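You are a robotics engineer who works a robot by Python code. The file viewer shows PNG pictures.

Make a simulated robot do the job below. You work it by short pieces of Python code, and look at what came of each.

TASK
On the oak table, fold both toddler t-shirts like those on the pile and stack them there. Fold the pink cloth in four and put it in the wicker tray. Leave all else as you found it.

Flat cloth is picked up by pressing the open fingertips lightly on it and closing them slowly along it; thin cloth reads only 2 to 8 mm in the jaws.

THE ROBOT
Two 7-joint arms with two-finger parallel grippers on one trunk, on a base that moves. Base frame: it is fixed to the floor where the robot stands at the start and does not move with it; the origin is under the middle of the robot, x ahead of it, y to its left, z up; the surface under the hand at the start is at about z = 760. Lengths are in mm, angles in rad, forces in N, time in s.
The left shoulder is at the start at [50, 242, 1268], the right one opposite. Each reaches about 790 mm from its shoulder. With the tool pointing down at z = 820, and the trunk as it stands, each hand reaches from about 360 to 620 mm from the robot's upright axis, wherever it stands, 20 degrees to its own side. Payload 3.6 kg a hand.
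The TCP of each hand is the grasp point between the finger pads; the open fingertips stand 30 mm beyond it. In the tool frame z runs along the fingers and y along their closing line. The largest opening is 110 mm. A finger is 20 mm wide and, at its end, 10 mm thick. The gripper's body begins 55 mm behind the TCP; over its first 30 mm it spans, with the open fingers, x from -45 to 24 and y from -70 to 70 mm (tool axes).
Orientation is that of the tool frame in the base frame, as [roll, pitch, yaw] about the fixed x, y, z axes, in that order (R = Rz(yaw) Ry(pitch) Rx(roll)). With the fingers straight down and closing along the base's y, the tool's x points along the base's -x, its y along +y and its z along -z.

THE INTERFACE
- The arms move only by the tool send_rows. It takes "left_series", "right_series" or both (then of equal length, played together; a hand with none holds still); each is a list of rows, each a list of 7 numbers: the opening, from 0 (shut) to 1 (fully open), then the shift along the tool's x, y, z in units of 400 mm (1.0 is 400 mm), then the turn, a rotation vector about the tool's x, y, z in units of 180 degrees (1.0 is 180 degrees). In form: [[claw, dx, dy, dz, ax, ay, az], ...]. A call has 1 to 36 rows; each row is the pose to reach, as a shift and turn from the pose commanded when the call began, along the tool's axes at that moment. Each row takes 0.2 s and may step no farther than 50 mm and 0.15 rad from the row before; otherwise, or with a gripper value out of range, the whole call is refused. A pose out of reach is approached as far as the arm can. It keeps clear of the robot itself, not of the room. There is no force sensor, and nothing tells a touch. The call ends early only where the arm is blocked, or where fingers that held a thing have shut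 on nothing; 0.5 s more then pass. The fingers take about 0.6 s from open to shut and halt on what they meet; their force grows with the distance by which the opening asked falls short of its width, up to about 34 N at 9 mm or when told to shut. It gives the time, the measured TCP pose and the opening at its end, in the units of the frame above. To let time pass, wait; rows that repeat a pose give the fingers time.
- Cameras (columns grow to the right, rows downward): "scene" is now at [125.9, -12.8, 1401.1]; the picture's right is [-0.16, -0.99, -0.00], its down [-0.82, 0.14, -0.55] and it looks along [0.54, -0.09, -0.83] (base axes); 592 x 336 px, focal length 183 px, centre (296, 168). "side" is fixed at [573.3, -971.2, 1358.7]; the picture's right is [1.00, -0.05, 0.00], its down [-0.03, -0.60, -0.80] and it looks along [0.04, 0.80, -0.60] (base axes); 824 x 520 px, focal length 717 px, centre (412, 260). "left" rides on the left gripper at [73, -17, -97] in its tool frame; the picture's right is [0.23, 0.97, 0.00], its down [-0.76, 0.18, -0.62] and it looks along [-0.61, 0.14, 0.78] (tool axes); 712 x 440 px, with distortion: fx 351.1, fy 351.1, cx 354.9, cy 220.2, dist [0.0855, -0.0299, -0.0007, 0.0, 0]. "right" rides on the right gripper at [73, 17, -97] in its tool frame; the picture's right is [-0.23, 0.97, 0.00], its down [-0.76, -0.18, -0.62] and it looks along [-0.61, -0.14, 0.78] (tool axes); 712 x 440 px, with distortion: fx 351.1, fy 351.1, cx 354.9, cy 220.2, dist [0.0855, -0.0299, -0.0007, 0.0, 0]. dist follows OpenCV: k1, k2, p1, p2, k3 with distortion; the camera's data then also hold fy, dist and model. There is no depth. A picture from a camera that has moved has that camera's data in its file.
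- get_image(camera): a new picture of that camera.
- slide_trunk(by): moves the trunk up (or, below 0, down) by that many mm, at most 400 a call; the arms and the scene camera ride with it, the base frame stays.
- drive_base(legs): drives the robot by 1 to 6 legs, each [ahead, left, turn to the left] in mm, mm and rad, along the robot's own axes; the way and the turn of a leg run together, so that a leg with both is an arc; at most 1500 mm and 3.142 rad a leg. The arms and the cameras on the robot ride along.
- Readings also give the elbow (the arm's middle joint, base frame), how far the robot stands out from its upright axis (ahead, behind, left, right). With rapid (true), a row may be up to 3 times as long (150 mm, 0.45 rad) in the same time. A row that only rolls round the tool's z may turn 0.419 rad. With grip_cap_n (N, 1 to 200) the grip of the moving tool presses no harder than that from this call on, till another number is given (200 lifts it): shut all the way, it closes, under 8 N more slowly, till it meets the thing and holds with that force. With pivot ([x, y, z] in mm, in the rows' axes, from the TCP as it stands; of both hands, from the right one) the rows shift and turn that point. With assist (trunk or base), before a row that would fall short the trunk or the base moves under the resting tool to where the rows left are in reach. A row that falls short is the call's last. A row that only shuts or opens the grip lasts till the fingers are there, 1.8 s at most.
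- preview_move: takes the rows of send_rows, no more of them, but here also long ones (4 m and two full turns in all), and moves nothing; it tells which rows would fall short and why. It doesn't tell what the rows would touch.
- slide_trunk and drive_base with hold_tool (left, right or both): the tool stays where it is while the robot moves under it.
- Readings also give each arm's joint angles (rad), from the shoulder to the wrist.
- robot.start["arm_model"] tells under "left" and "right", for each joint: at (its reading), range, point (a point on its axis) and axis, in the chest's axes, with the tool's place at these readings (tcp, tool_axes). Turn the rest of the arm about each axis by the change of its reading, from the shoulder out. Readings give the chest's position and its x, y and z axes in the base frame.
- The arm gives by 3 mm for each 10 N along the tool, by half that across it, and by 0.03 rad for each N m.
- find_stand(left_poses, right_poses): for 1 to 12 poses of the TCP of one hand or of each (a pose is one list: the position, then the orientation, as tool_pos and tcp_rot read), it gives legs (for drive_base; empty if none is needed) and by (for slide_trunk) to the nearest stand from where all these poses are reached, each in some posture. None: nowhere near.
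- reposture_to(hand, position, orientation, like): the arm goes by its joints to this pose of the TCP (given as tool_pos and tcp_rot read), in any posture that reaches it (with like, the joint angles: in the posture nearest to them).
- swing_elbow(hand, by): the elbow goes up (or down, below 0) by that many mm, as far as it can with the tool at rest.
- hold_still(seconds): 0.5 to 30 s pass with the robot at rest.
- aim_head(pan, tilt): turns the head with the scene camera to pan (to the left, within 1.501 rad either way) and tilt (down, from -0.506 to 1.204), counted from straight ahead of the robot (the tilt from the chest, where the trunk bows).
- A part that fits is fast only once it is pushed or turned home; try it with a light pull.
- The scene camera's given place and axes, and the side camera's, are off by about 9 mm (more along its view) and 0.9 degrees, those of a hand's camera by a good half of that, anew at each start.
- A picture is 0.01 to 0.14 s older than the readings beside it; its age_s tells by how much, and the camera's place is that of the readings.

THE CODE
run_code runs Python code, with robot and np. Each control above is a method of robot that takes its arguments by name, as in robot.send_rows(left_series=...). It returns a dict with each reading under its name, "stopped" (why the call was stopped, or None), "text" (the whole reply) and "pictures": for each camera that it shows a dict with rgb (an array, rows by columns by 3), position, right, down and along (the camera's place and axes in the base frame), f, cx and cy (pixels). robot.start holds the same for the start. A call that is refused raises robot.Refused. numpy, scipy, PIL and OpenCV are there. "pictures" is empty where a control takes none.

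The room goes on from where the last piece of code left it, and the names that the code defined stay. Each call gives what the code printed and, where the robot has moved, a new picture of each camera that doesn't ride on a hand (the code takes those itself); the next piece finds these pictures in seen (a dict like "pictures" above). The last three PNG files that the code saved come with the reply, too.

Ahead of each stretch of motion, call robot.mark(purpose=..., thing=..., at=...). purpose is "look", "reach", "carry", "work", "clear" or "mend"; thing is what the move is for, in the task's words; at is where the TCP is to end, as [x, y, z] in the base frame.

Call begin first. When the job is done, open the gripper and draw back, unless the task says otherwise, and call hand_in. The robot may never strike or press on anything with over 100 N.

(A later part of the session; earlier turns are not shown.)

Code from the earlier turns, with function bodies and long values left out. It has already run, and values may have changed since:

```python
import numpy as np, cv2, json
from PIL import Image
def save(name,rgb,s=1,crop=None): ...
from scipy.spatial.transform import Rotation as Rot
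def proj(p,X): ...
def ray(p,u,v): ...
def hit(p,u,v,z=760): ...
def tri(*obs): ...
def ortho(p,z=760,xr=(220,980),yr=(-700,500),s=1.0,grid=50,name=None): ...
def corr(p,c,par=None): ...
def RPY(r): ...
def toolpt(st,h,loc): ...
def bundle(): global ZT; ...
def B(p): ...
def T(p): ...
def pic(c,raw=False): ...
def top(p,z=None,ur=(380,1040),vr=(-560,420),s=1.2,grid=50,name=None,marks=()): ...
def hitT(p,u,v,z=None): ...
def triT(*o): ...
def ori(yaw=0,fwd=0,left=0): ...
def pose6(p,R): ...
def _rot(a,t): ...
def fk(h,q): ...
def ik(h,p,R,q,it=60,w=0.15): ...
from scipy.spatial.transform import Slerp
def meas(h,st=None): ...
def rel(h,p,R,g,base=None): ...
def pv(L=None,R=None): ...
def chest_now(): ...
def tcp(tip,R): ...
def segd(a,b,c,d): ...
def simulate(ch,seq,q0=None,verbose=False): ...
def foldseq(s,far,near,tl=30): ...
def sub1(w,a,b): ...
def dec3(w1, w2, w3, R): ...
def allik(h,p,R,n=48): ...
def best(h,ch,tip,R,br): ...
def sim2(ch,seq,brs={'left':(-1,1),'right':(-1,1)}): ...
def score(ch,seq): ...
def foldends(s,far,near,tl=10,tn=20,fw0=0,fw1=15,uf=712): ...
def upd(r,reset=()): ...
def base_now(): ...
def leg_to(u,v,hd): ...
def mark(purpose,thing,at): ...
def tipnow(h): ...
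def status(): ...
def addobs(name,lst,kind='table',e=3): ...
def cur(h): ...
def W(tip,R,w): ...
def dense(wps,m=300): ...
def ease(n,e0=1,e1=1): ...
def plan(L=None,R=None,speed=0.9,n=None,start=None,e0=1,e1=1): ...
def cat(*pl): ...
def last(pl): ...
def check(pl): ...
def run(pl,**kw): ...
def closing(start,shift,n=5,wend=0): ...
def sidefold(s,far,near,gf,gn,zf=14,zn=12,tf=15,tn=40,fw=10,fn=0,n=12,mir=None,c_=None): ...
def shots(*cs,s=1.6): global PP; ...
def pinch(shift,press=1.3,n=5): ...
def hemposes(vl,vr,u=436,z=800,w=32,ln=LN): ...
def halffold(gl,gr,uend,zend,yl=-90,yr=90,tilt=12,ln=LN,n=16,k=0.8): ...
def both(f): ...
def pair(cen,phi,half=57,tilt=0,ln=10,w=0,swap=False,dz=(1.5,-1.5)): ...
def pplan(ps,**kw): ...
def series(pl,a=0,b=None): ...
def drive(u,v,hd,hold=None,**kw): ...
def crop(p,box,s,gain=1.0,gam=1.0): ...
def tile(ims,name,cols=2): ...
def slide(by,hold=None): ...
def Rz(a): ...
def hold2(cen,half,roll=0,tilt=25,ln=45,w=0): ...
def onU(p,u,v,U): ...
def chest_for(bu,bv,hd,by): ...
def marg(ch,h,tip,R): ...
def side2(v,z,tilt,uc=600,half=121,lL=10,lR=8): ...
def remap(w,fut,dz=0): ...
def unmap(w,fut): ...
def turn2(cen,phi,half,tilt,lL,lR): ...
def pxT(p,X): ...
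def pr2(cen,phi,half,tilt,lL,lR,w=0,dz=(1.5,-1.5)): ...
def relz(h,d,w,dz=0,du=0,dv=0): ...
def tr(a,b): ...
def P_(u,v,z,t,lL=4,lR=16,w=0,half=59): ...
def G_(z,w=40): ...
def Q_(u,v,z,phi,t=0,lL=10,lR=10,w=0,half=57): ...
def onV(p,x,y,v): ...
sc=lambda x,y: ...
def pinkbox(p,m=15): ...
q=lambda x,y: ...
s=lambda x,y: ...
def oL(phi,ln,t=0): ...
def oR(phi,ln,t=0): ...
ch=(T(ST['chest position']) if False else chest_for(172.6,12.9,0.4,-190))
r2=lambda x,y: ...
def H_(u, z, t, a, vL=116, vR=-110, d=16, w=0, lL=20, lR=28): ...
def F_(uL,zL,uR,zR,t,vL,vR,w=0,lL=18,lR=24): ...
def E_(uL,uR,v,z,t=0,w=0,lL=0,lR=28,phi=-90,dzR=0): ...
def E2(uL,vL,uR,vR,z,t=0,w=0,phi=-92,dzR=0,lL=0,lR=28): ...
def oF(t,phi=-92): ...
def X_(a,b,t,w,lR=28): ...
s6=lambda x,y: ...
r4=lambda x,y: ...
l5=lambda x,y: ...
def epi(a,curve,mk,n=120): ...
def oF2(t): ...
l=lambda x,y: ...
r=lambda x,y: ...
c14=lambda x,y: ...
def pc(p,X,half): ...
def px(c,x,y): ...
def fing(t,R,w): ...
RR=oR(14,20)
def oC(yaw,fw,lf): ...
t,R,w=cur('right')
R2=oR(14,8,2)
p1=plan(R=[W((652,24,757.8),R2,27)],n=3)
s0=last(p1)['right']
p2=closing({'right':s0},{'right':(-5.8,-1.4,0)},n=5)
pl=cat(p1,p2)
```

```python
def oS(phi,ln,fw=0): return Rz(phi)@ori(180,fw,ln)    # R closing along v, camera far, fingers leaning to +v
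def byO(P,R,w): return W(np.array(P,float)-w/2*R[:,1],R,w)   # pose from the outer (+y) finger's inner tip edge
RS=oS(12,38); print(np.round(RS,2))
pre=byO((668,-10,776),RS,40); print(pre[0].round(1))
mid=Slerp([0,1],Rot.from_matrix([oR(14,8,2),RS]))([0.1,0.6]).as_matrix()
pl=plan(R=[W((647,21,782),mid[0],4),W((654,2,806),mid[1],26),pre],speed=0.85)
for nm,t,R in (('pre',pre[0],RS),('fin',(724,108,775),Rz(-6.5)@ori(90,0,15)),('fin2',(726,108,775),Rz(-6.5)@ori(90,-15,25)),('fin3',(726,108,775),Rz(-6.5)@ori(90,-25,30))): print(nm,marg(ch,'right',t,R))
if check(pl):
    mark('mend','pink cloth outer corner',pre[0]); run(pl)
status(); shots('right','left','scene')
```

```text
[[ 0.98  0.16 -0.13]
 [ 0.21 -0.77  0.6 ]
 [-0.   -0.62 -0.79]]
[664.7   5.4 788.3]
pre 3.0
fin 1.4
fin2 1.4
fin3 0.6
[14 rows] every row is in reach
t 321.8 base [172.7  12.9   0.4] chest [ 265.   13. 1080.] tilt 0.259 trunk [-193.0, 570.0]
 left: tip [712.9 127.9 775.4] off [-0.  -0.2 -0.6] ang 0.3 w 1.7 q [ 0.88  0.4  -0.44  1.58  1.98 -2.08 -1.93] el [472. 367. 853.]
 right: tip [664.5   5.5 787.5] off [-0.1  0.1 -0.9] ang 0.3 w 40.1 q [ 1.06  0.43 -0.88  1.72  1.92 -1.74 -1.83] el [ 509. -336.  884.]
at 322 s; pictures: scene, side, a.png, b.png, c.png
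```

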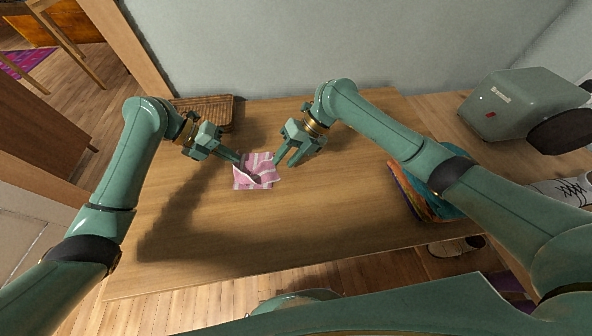

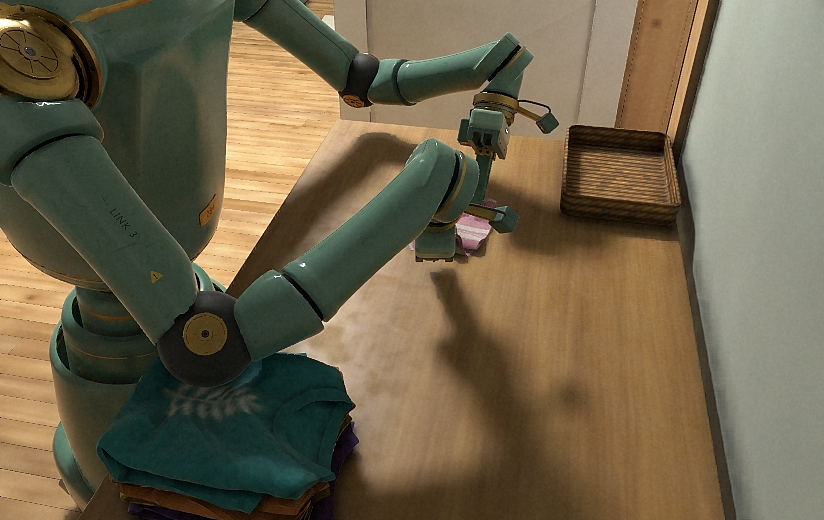

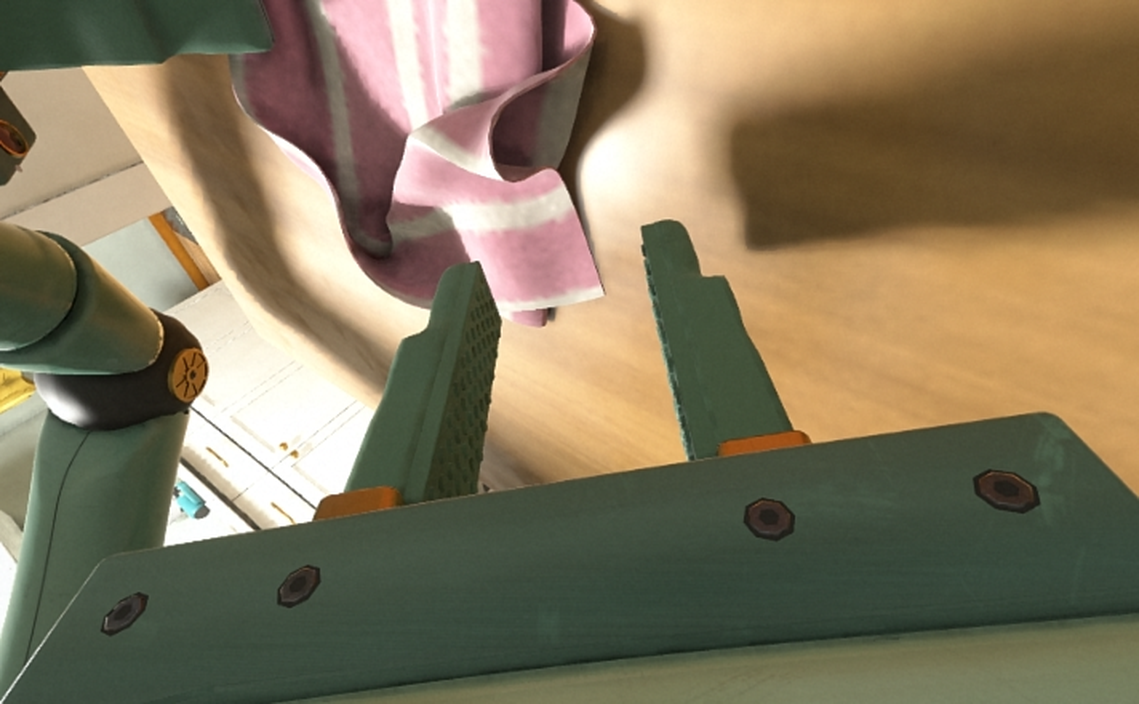

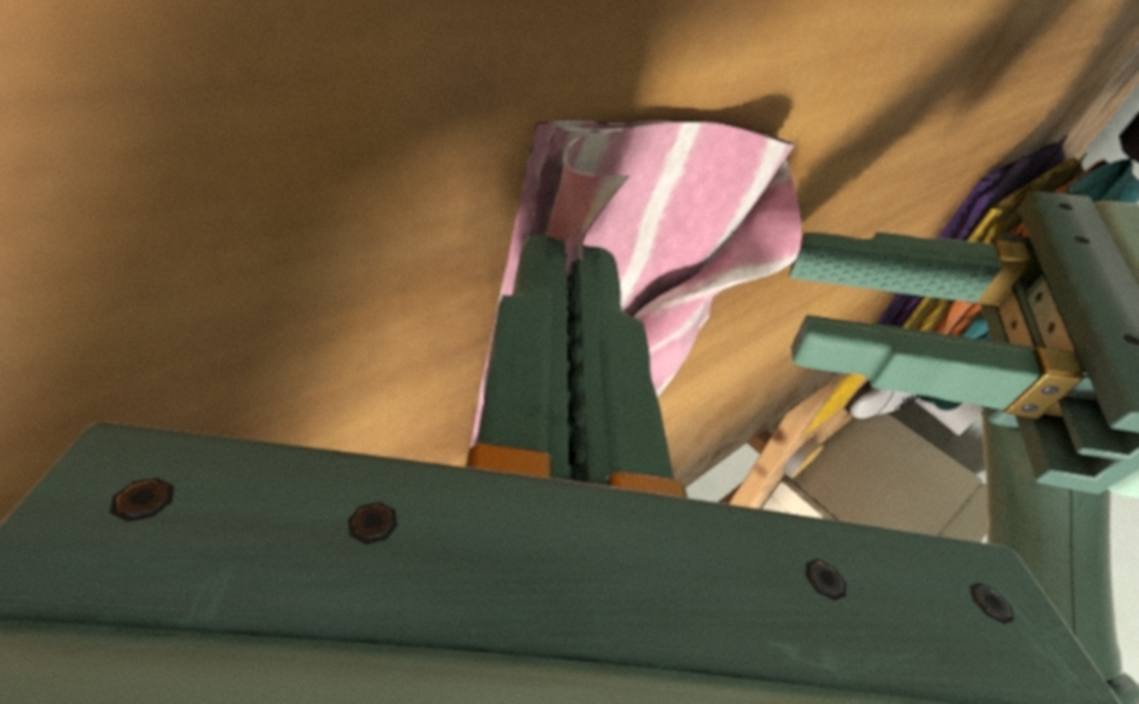

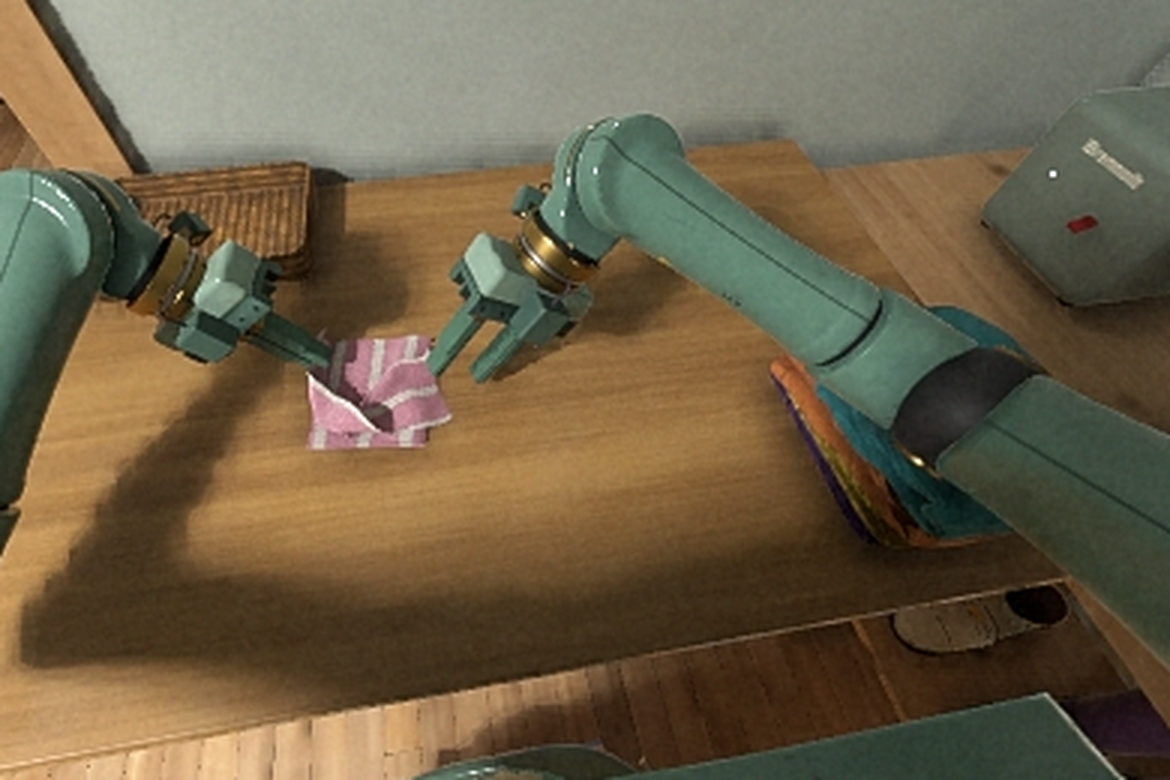

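```python
S_before=PP['side']; P_pre=PP
r=robot.swing_elbow(hand='right',by=90); upd(r); print(r['text'][:300])
status(); shots('right')
tile([crop(S_before,(60,290,400,520),2.6,1.5),crop(PP['side'],(60,290,400,520),2.6,1.5)],'b.png')
```

```text
clock: 323.2
left_tool_pos: [728.8, -39.4, 798.2]
left_tcp_rot: [2.447, 0.004, -0.361]
left_grip_width: 1.7
left_joint angles: [0.88, 0.403, -0.438, 1.574, 1.983, -2.08, -1.93]
left_elbow: [548.9, 235.0, 853.0]
right_tool_pos: [643.4, -181.7, 810.6]
right_tcp_rot: [-2.479, 0.007, -0.049]
right_grip_
t 323.2 base [172.7  12.9   0.4] chest [ 265.   13. 1081.] tilt 0.259 trunk [-193.0, 570.0]
 left: tip [712.8 127.7 775.2] off [-0.1 -0.3 -0.8] ang 0.3 w 1.7 q [ 0.88  0.4  -0.44  1.57  1.98 -2.08 -1.93] el [471. 367. 853.]
 right: tip [664.5   5.5 786.9] off [-0.1  0.2 -1.4] ang 0.4 w 40.1 q [ 1.43  0.58 -1.4   1.72  2.03 -1.25 -2.  ] el [ 543. -374.  971.]
at 323 s; pictures: scene, side, a.png, b.png
```

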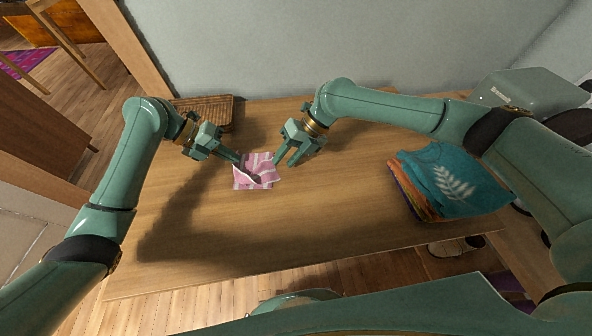

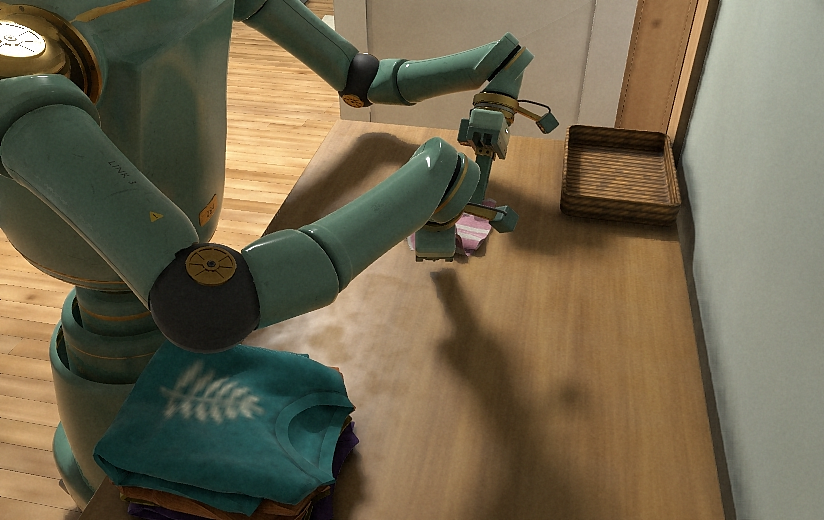

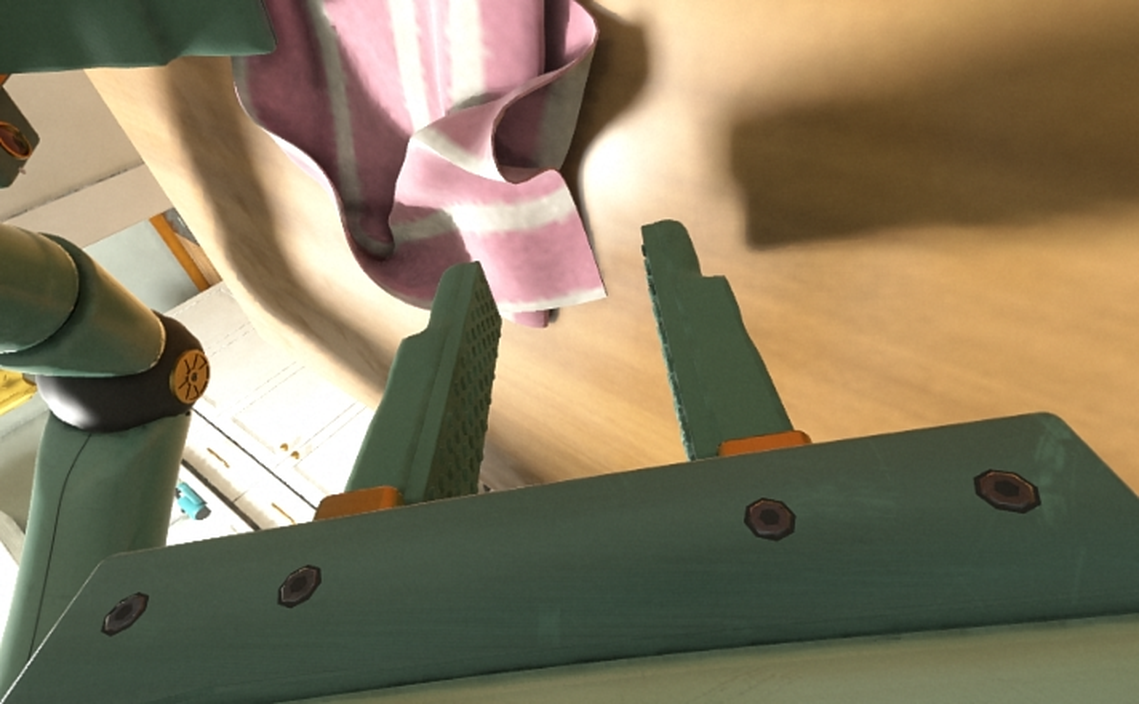

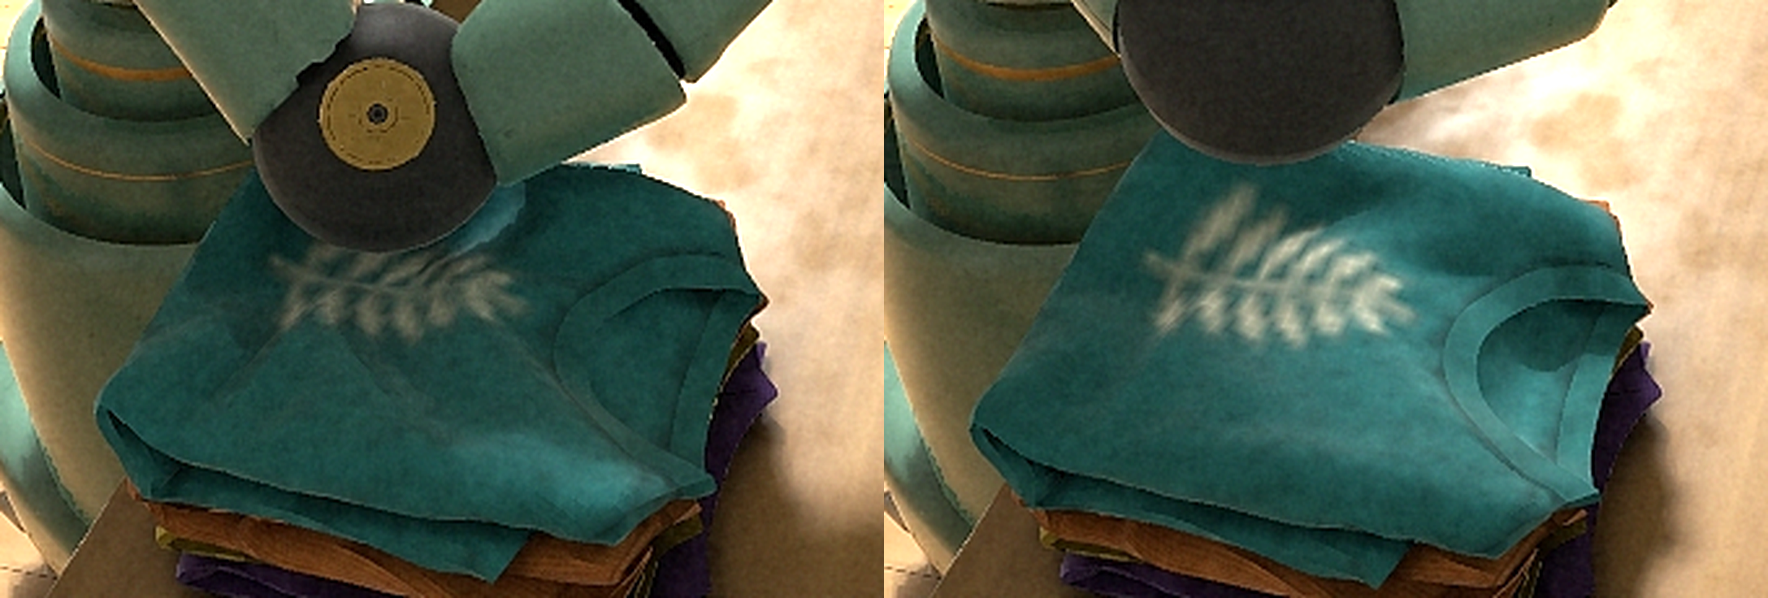

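```python
bR=(290,0,440,215)
bS=(225,140,305,200)
tile([crop(PP['right'],bR,5,1.0),crop(PP['scene'],bS,12,1.2)],'a.png')
print(T(PP['right']['position']).round())
t,R,w=cur('right'); print(fing(tipnow('right'),R,40).round(1))
for nm,(x,y) in dict(corner=(606,297),e1=(590,250),e2=(572,205),e3=(556,170),e4=(515,183),apex=(492,140),e5=(520,95),e6=(597,30),pk_near=(547,326),pk_mid=(560,165)).items():
    print(nm,[hitT(PP['right'],x/1.6,y/1.6,z)[:2].round() for z in (759,764,770,780,790)])
```

```text
[755. -69. 878.]
[[[658.  -12.  774.6]
  [677.5  -7.8 774.6]
  [679.2 -15.5 768.5]
  [659.6 -19.7 768.5]]

 [[651.4  18.9 799.3]
  [671.   23.  799.3]
  [669.3  30.7 805.4]
  [649.8  26.6 805.4]]]
corner [array([630.,  14.]), array([635.,  11.]), array([641.,   6.]), array([652.,  -1.]), array([662.,  -8.])]
e1 [array([647.,  20.]), array([651.,  16.]), array([657.,  12.]), array([666.,   4.]), array([675.,  -3.])]
e2 [array([661.,  26.]), array([665.,  22.]), array([670.,  17.]), array([678.,   9.]), array([686.,   1.])]
e3 [array([671.,  31.]), array([675.,  27.]), array([679.,  22.]), array([686.,  13.]), array([693.,   5.])]
e4 [array([662.,  49.]), array([666.,  44.]), array([671.,  38.]), array([679.,  28.]), array([686.,  18.])]
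apex [array([675.,  56.]), array([678.,  50.]), array([682.,  44.]), array([689.,  34.]), array([696.,  23.])]
e5 [array([691.,  41.]), array([693.,  37.]), array([697.,  31.]), array([702.,  22.]), array([708.,  13.])]
e6 [array([710.,  15.]), array([712.,  11.]), array([714.,   7.]), array([718.,  -0.]), array([722.,  -7.])]
pk_near [array([601.,  43.]), array([607.,  38.]), array([615.,  33.]), array([628.,  23.]), array([641.,  14.])]
pk_mid [array([673.,  29.]), array([677.,  25.]), array([681.,  20.]), array([688.,  12.]), array([695.,   3.])]
at 323 s; pictures: a.png
```

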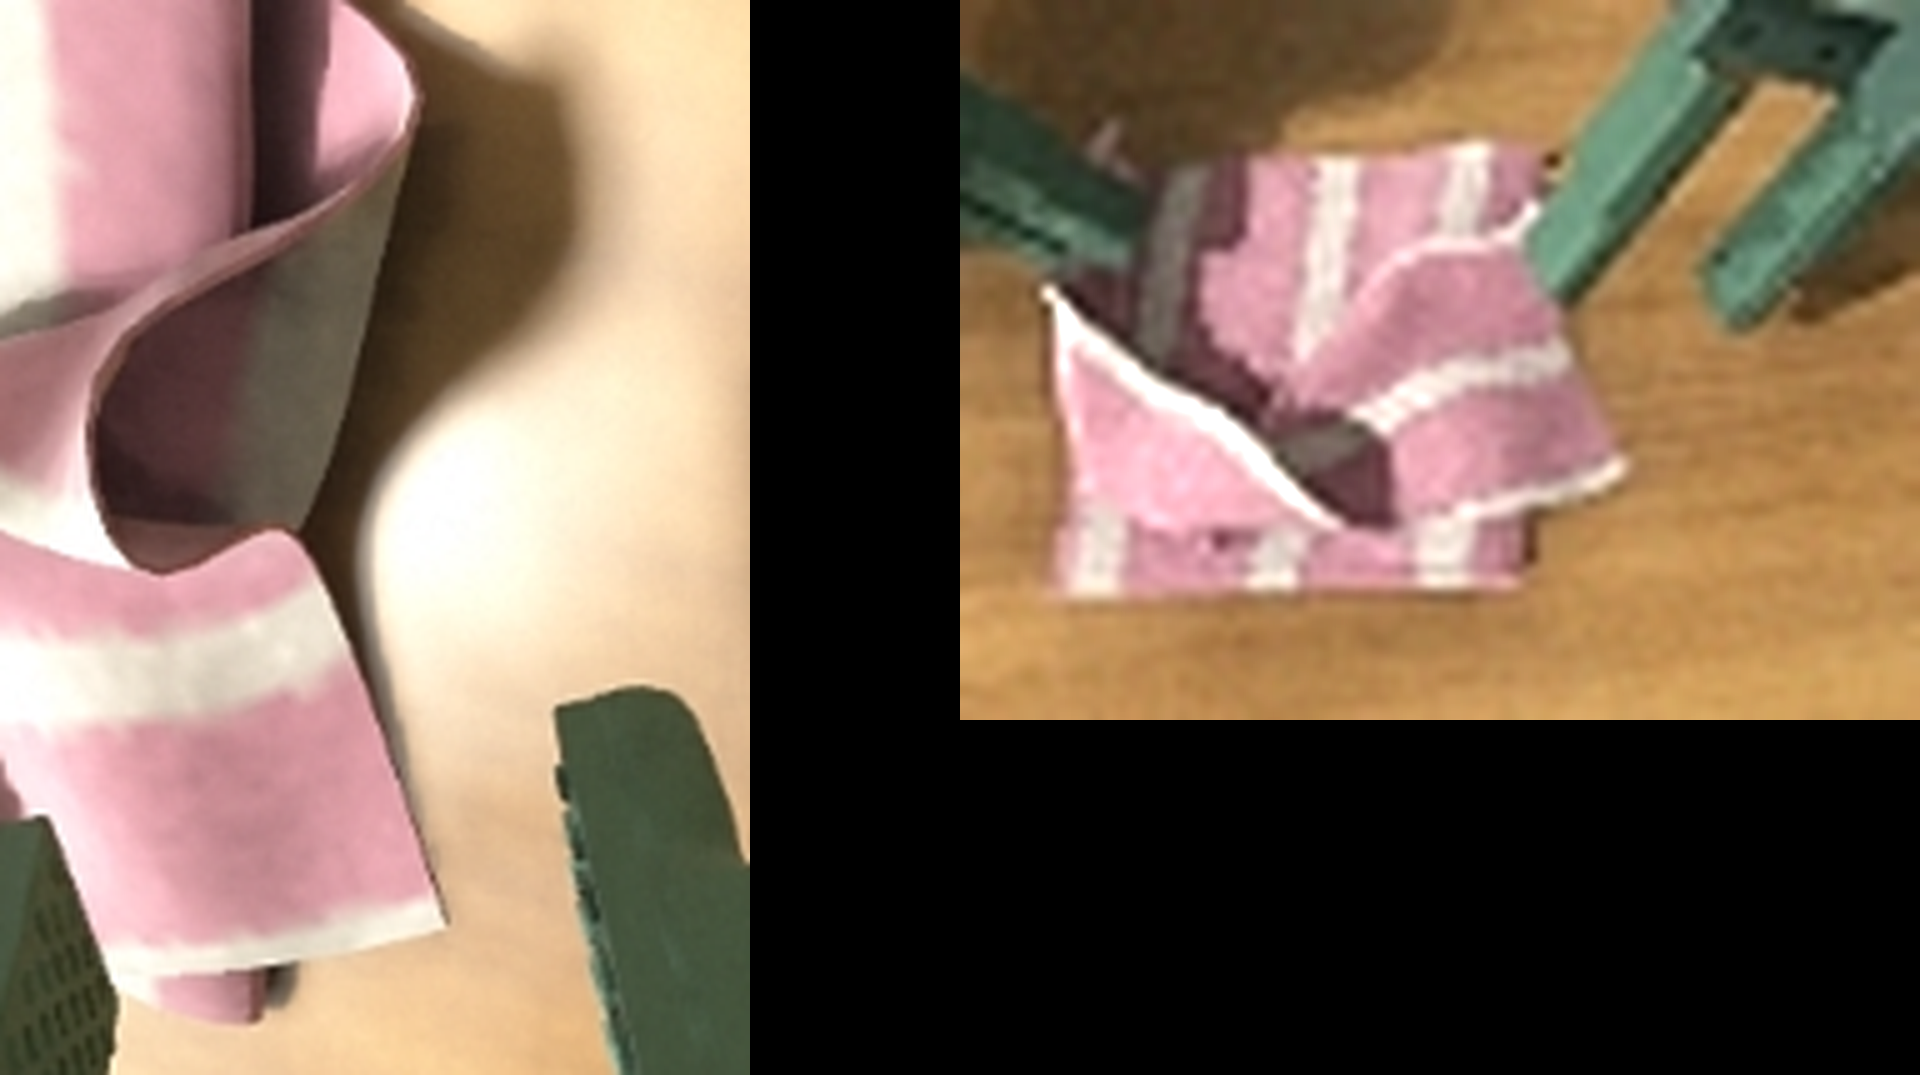

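```python
def pR(x,y): return (PP['right'],bR[0]+x/5,bR[1]+y/5)
def pS(x,y): return (PP['scene'],bS[0]+(x-960)/12,bS[1]+y/12)
print('corner',triT(pR(447,922),pS(1630,466)))
print('stripe1',triT(pR(335,622),pS(1568,358)))
print('stripe2',triT(pR(108,535),pS(1520,235)),triT(pR(108,535),(PP['left'],792/1.6,262/1.6)))
print('pk near',triT(pR(262,1015),pS(1525,585)))
bL=(380,60,540,220)
im=crop(PP['left'],bL,6,1.3)
# epipolar traces of R edge points in the L picture
cols=[(255,0,0),(0,255,0),(0,0,255),(255,255,0),(0,255,255),(255,0,255)]
im=np.ascontiguousarray(im)
for c,(x,y) in zip(cols,[(280,530),(165,573),(92,440),(130,335),(300,220),(418,95)]):
    for z in range(760,801,5):
        X=hitT(*pR(x,y),z); q_=proj(PP['left'],B(X)); 
        cv2.circle(im,(int((q_[0]-bL[0])*6),int((q_[1]-bL[1])*6)),5 if z%10==0 else 2,c,-1)
Image.fromarray(im).save('a.png')
save('b.png',crop(PP['right'],(130,0,440,220),4.5,1.15),1)
```

```text
corner (array([637.1,   7.7, 765.3]), array([1.4, 1.4]))
stripe1 (array([668.7,  18.8, 766.3]), array([1.1, 1.1]))
stripe2 (array([688. ,  24.2, 789.7]), array([1., 1.])) (array([689.3,  23. , 788. ]), array([2.3, 2.3]))
pk near (array([610.2,  34.6, 765.5]), array([1.6, 1.6]))
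at 323 s; pictures: a.png, b.png
```

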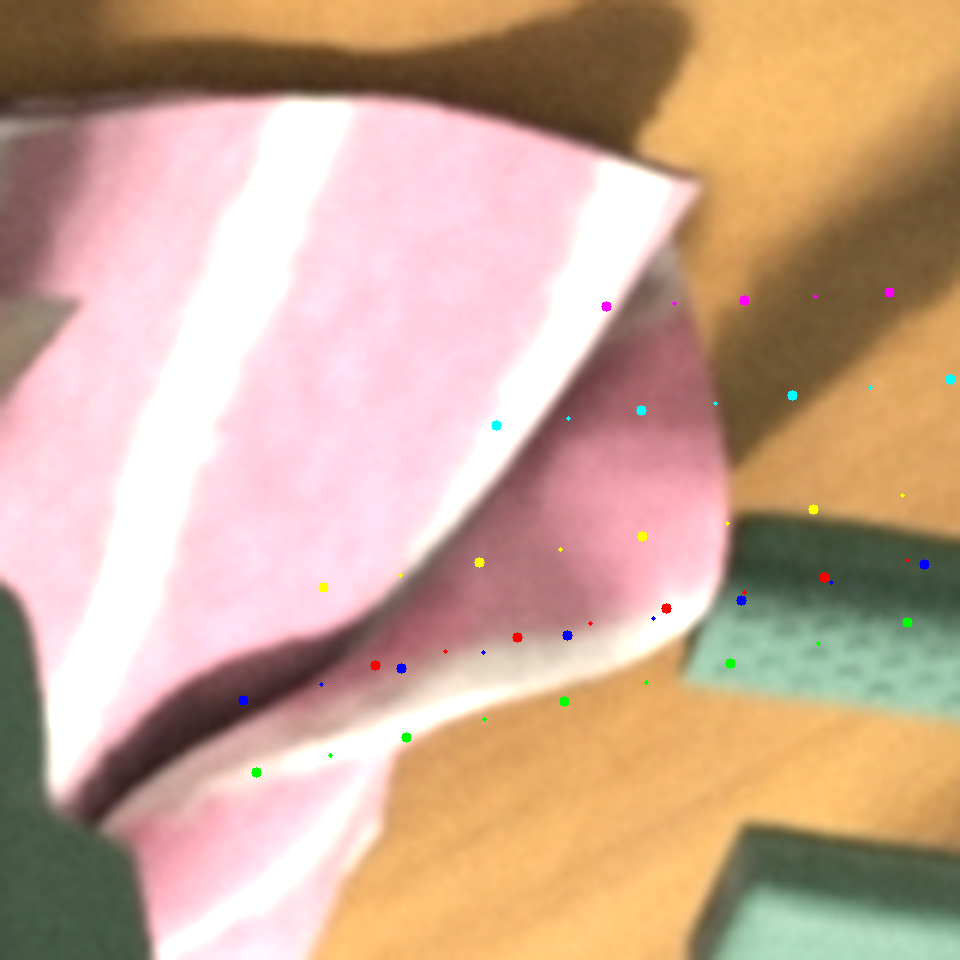

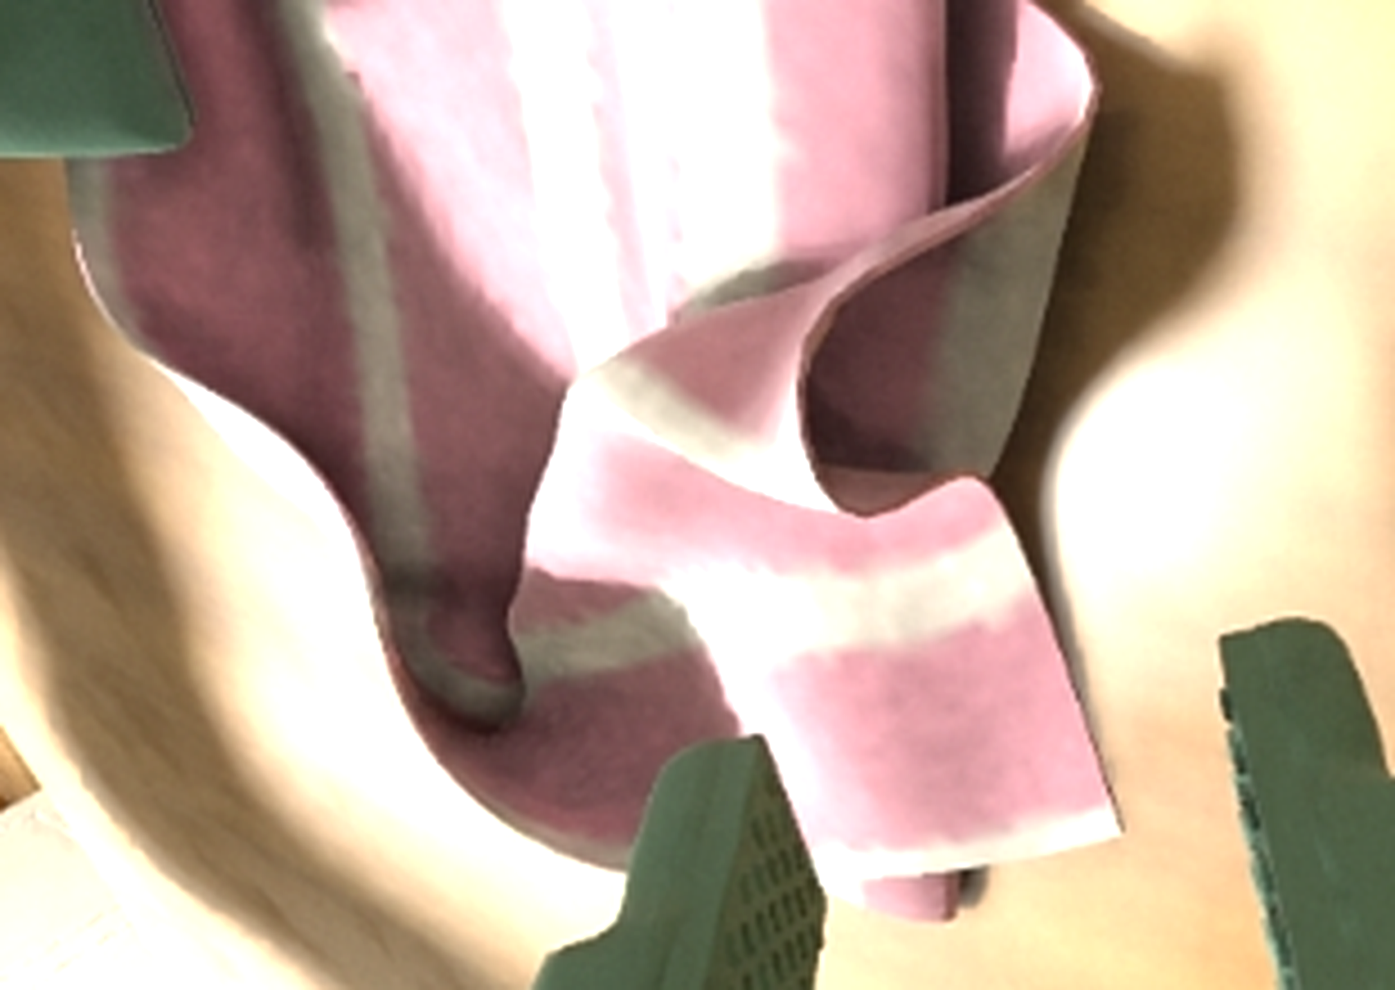

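```python
RS2=oS(20,45)
end=byO((685.5,35,773.5),RS2,36)
pl=plan(R=[byO((690,-6,776),oS(18,43),37),byO((692,16,773.5),RS2,36),end],speed=0.3)
if check(pl):
    mark('mend','pink cloth outer corner',end[0]); run(pl)
status(); shots('right','left','scene')
```

```text
[8 rows] every row is in reach
t 325.8 base [172.7  12.9   0.4] chest [ 265.   13. 1081.] tilt 0.259 trunk [-193.0, 570.0]
 left: tip [712.9 127.8 775.3] off [ 0.  -0.3 -0.7] ang 0.3 w 1.7 q [ 0.88  0.4  -0.44  1.57  1.98 -2.08 -1.93] el [471. 367. 854.]
 right: tip [681.3  46.2 784.7] off [ 0.2 -0.6 -1.4] ang 0.3 w 37.0 q [ 1.39  0.42 -1.34  1.46  2.21 -1.33 -2.28] el [ 557. -327.  956.]
at 326 s; pictures: scene, side, a.png, b.png, c.png
```

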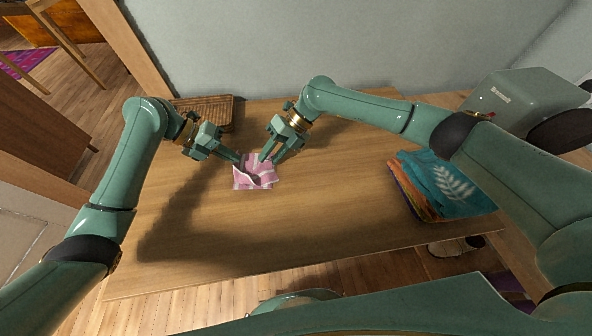

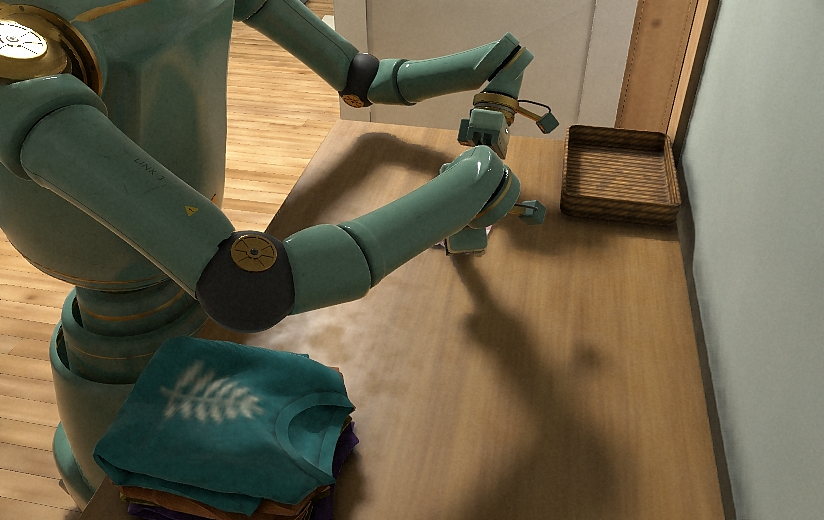

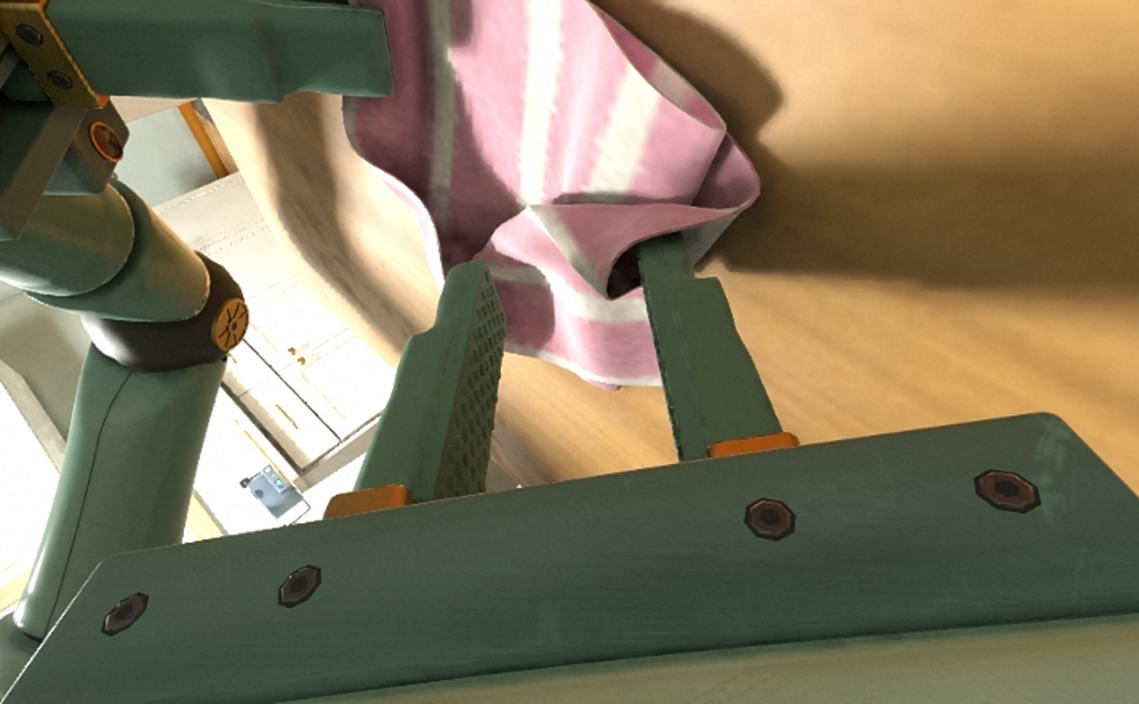

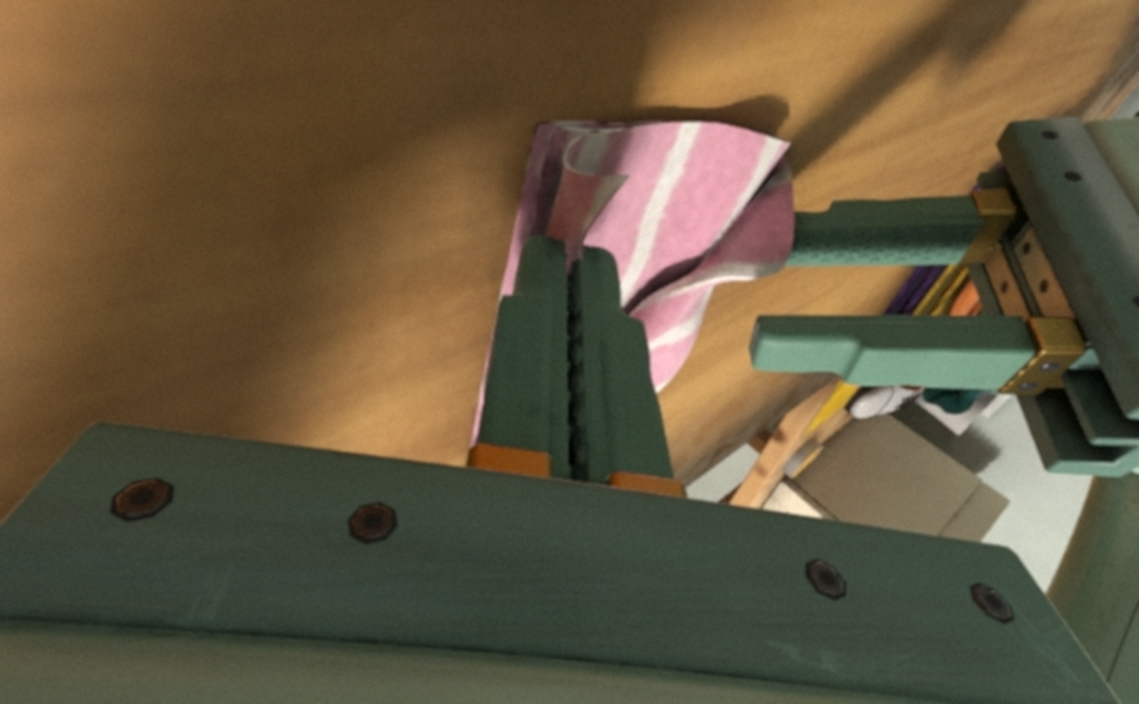

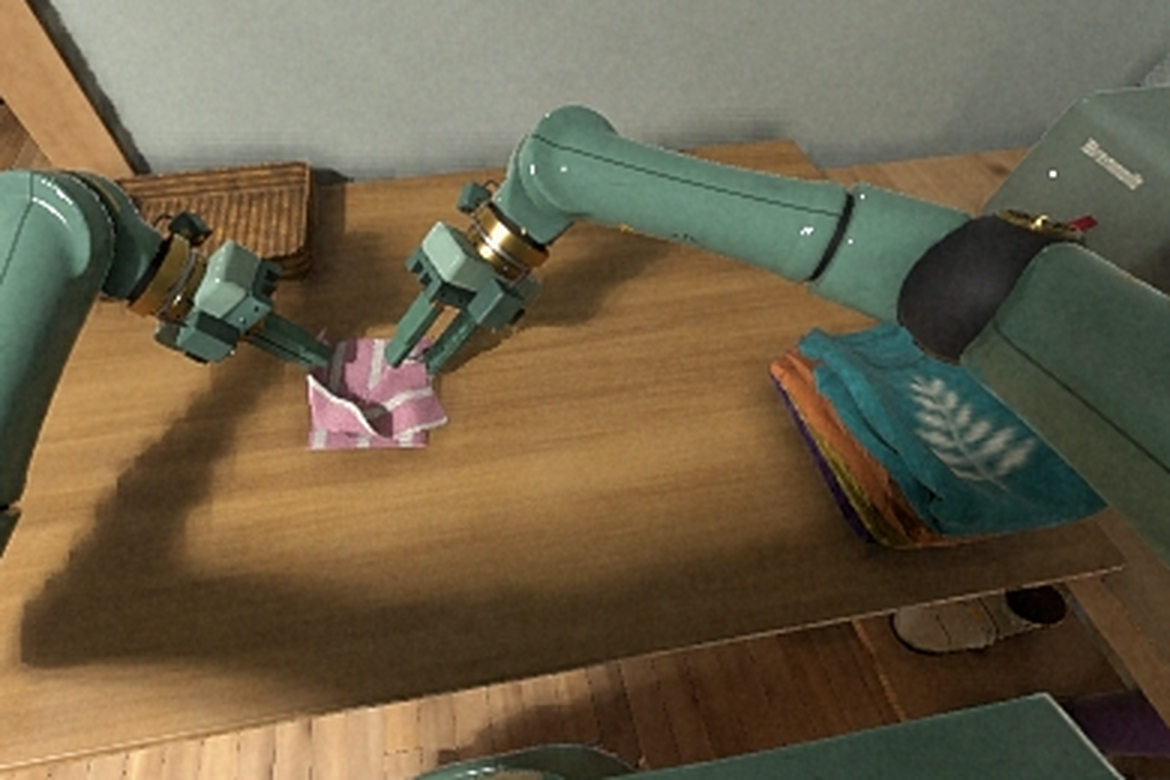

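```python
end=byO((662,39,794),oS(-2,45),30)
pl=plan(R=[byO((680,38,785),oS(13,45),34),end],speed=0.35)
if check(pl):
    mark('mend','pink cloth outer corner',end[0]); run(pl)
status(); shots('right','left','scene')
```

```text
[9 rows] every row is in reach
t 328.1 base [172.7  12.9   0.4] chest [ 265.   13. 1080.] tilt 0.259 trunk [-193.0, 570.0]
 left: tip [712.9 127.8 775.3] off [ 0.  -0.3 -0.7] ang 0.3 w 1.7 q [ 0.88  0.4  -0.44  1.58  1.98 -2.08 -1.93] el [471. 367. 853.]
 right: tip [662.6  49.1 803.2] off [ 0.3 -0.5 -1.4] ang 0.3 w 31.0 q [ 1.41  0.57 -1.42  1.85  1.74 -0.97 -1.69] el [ 541. -372.  966.]
at 328 s; pictures: scene, side, a.png, b.png, c.png
```

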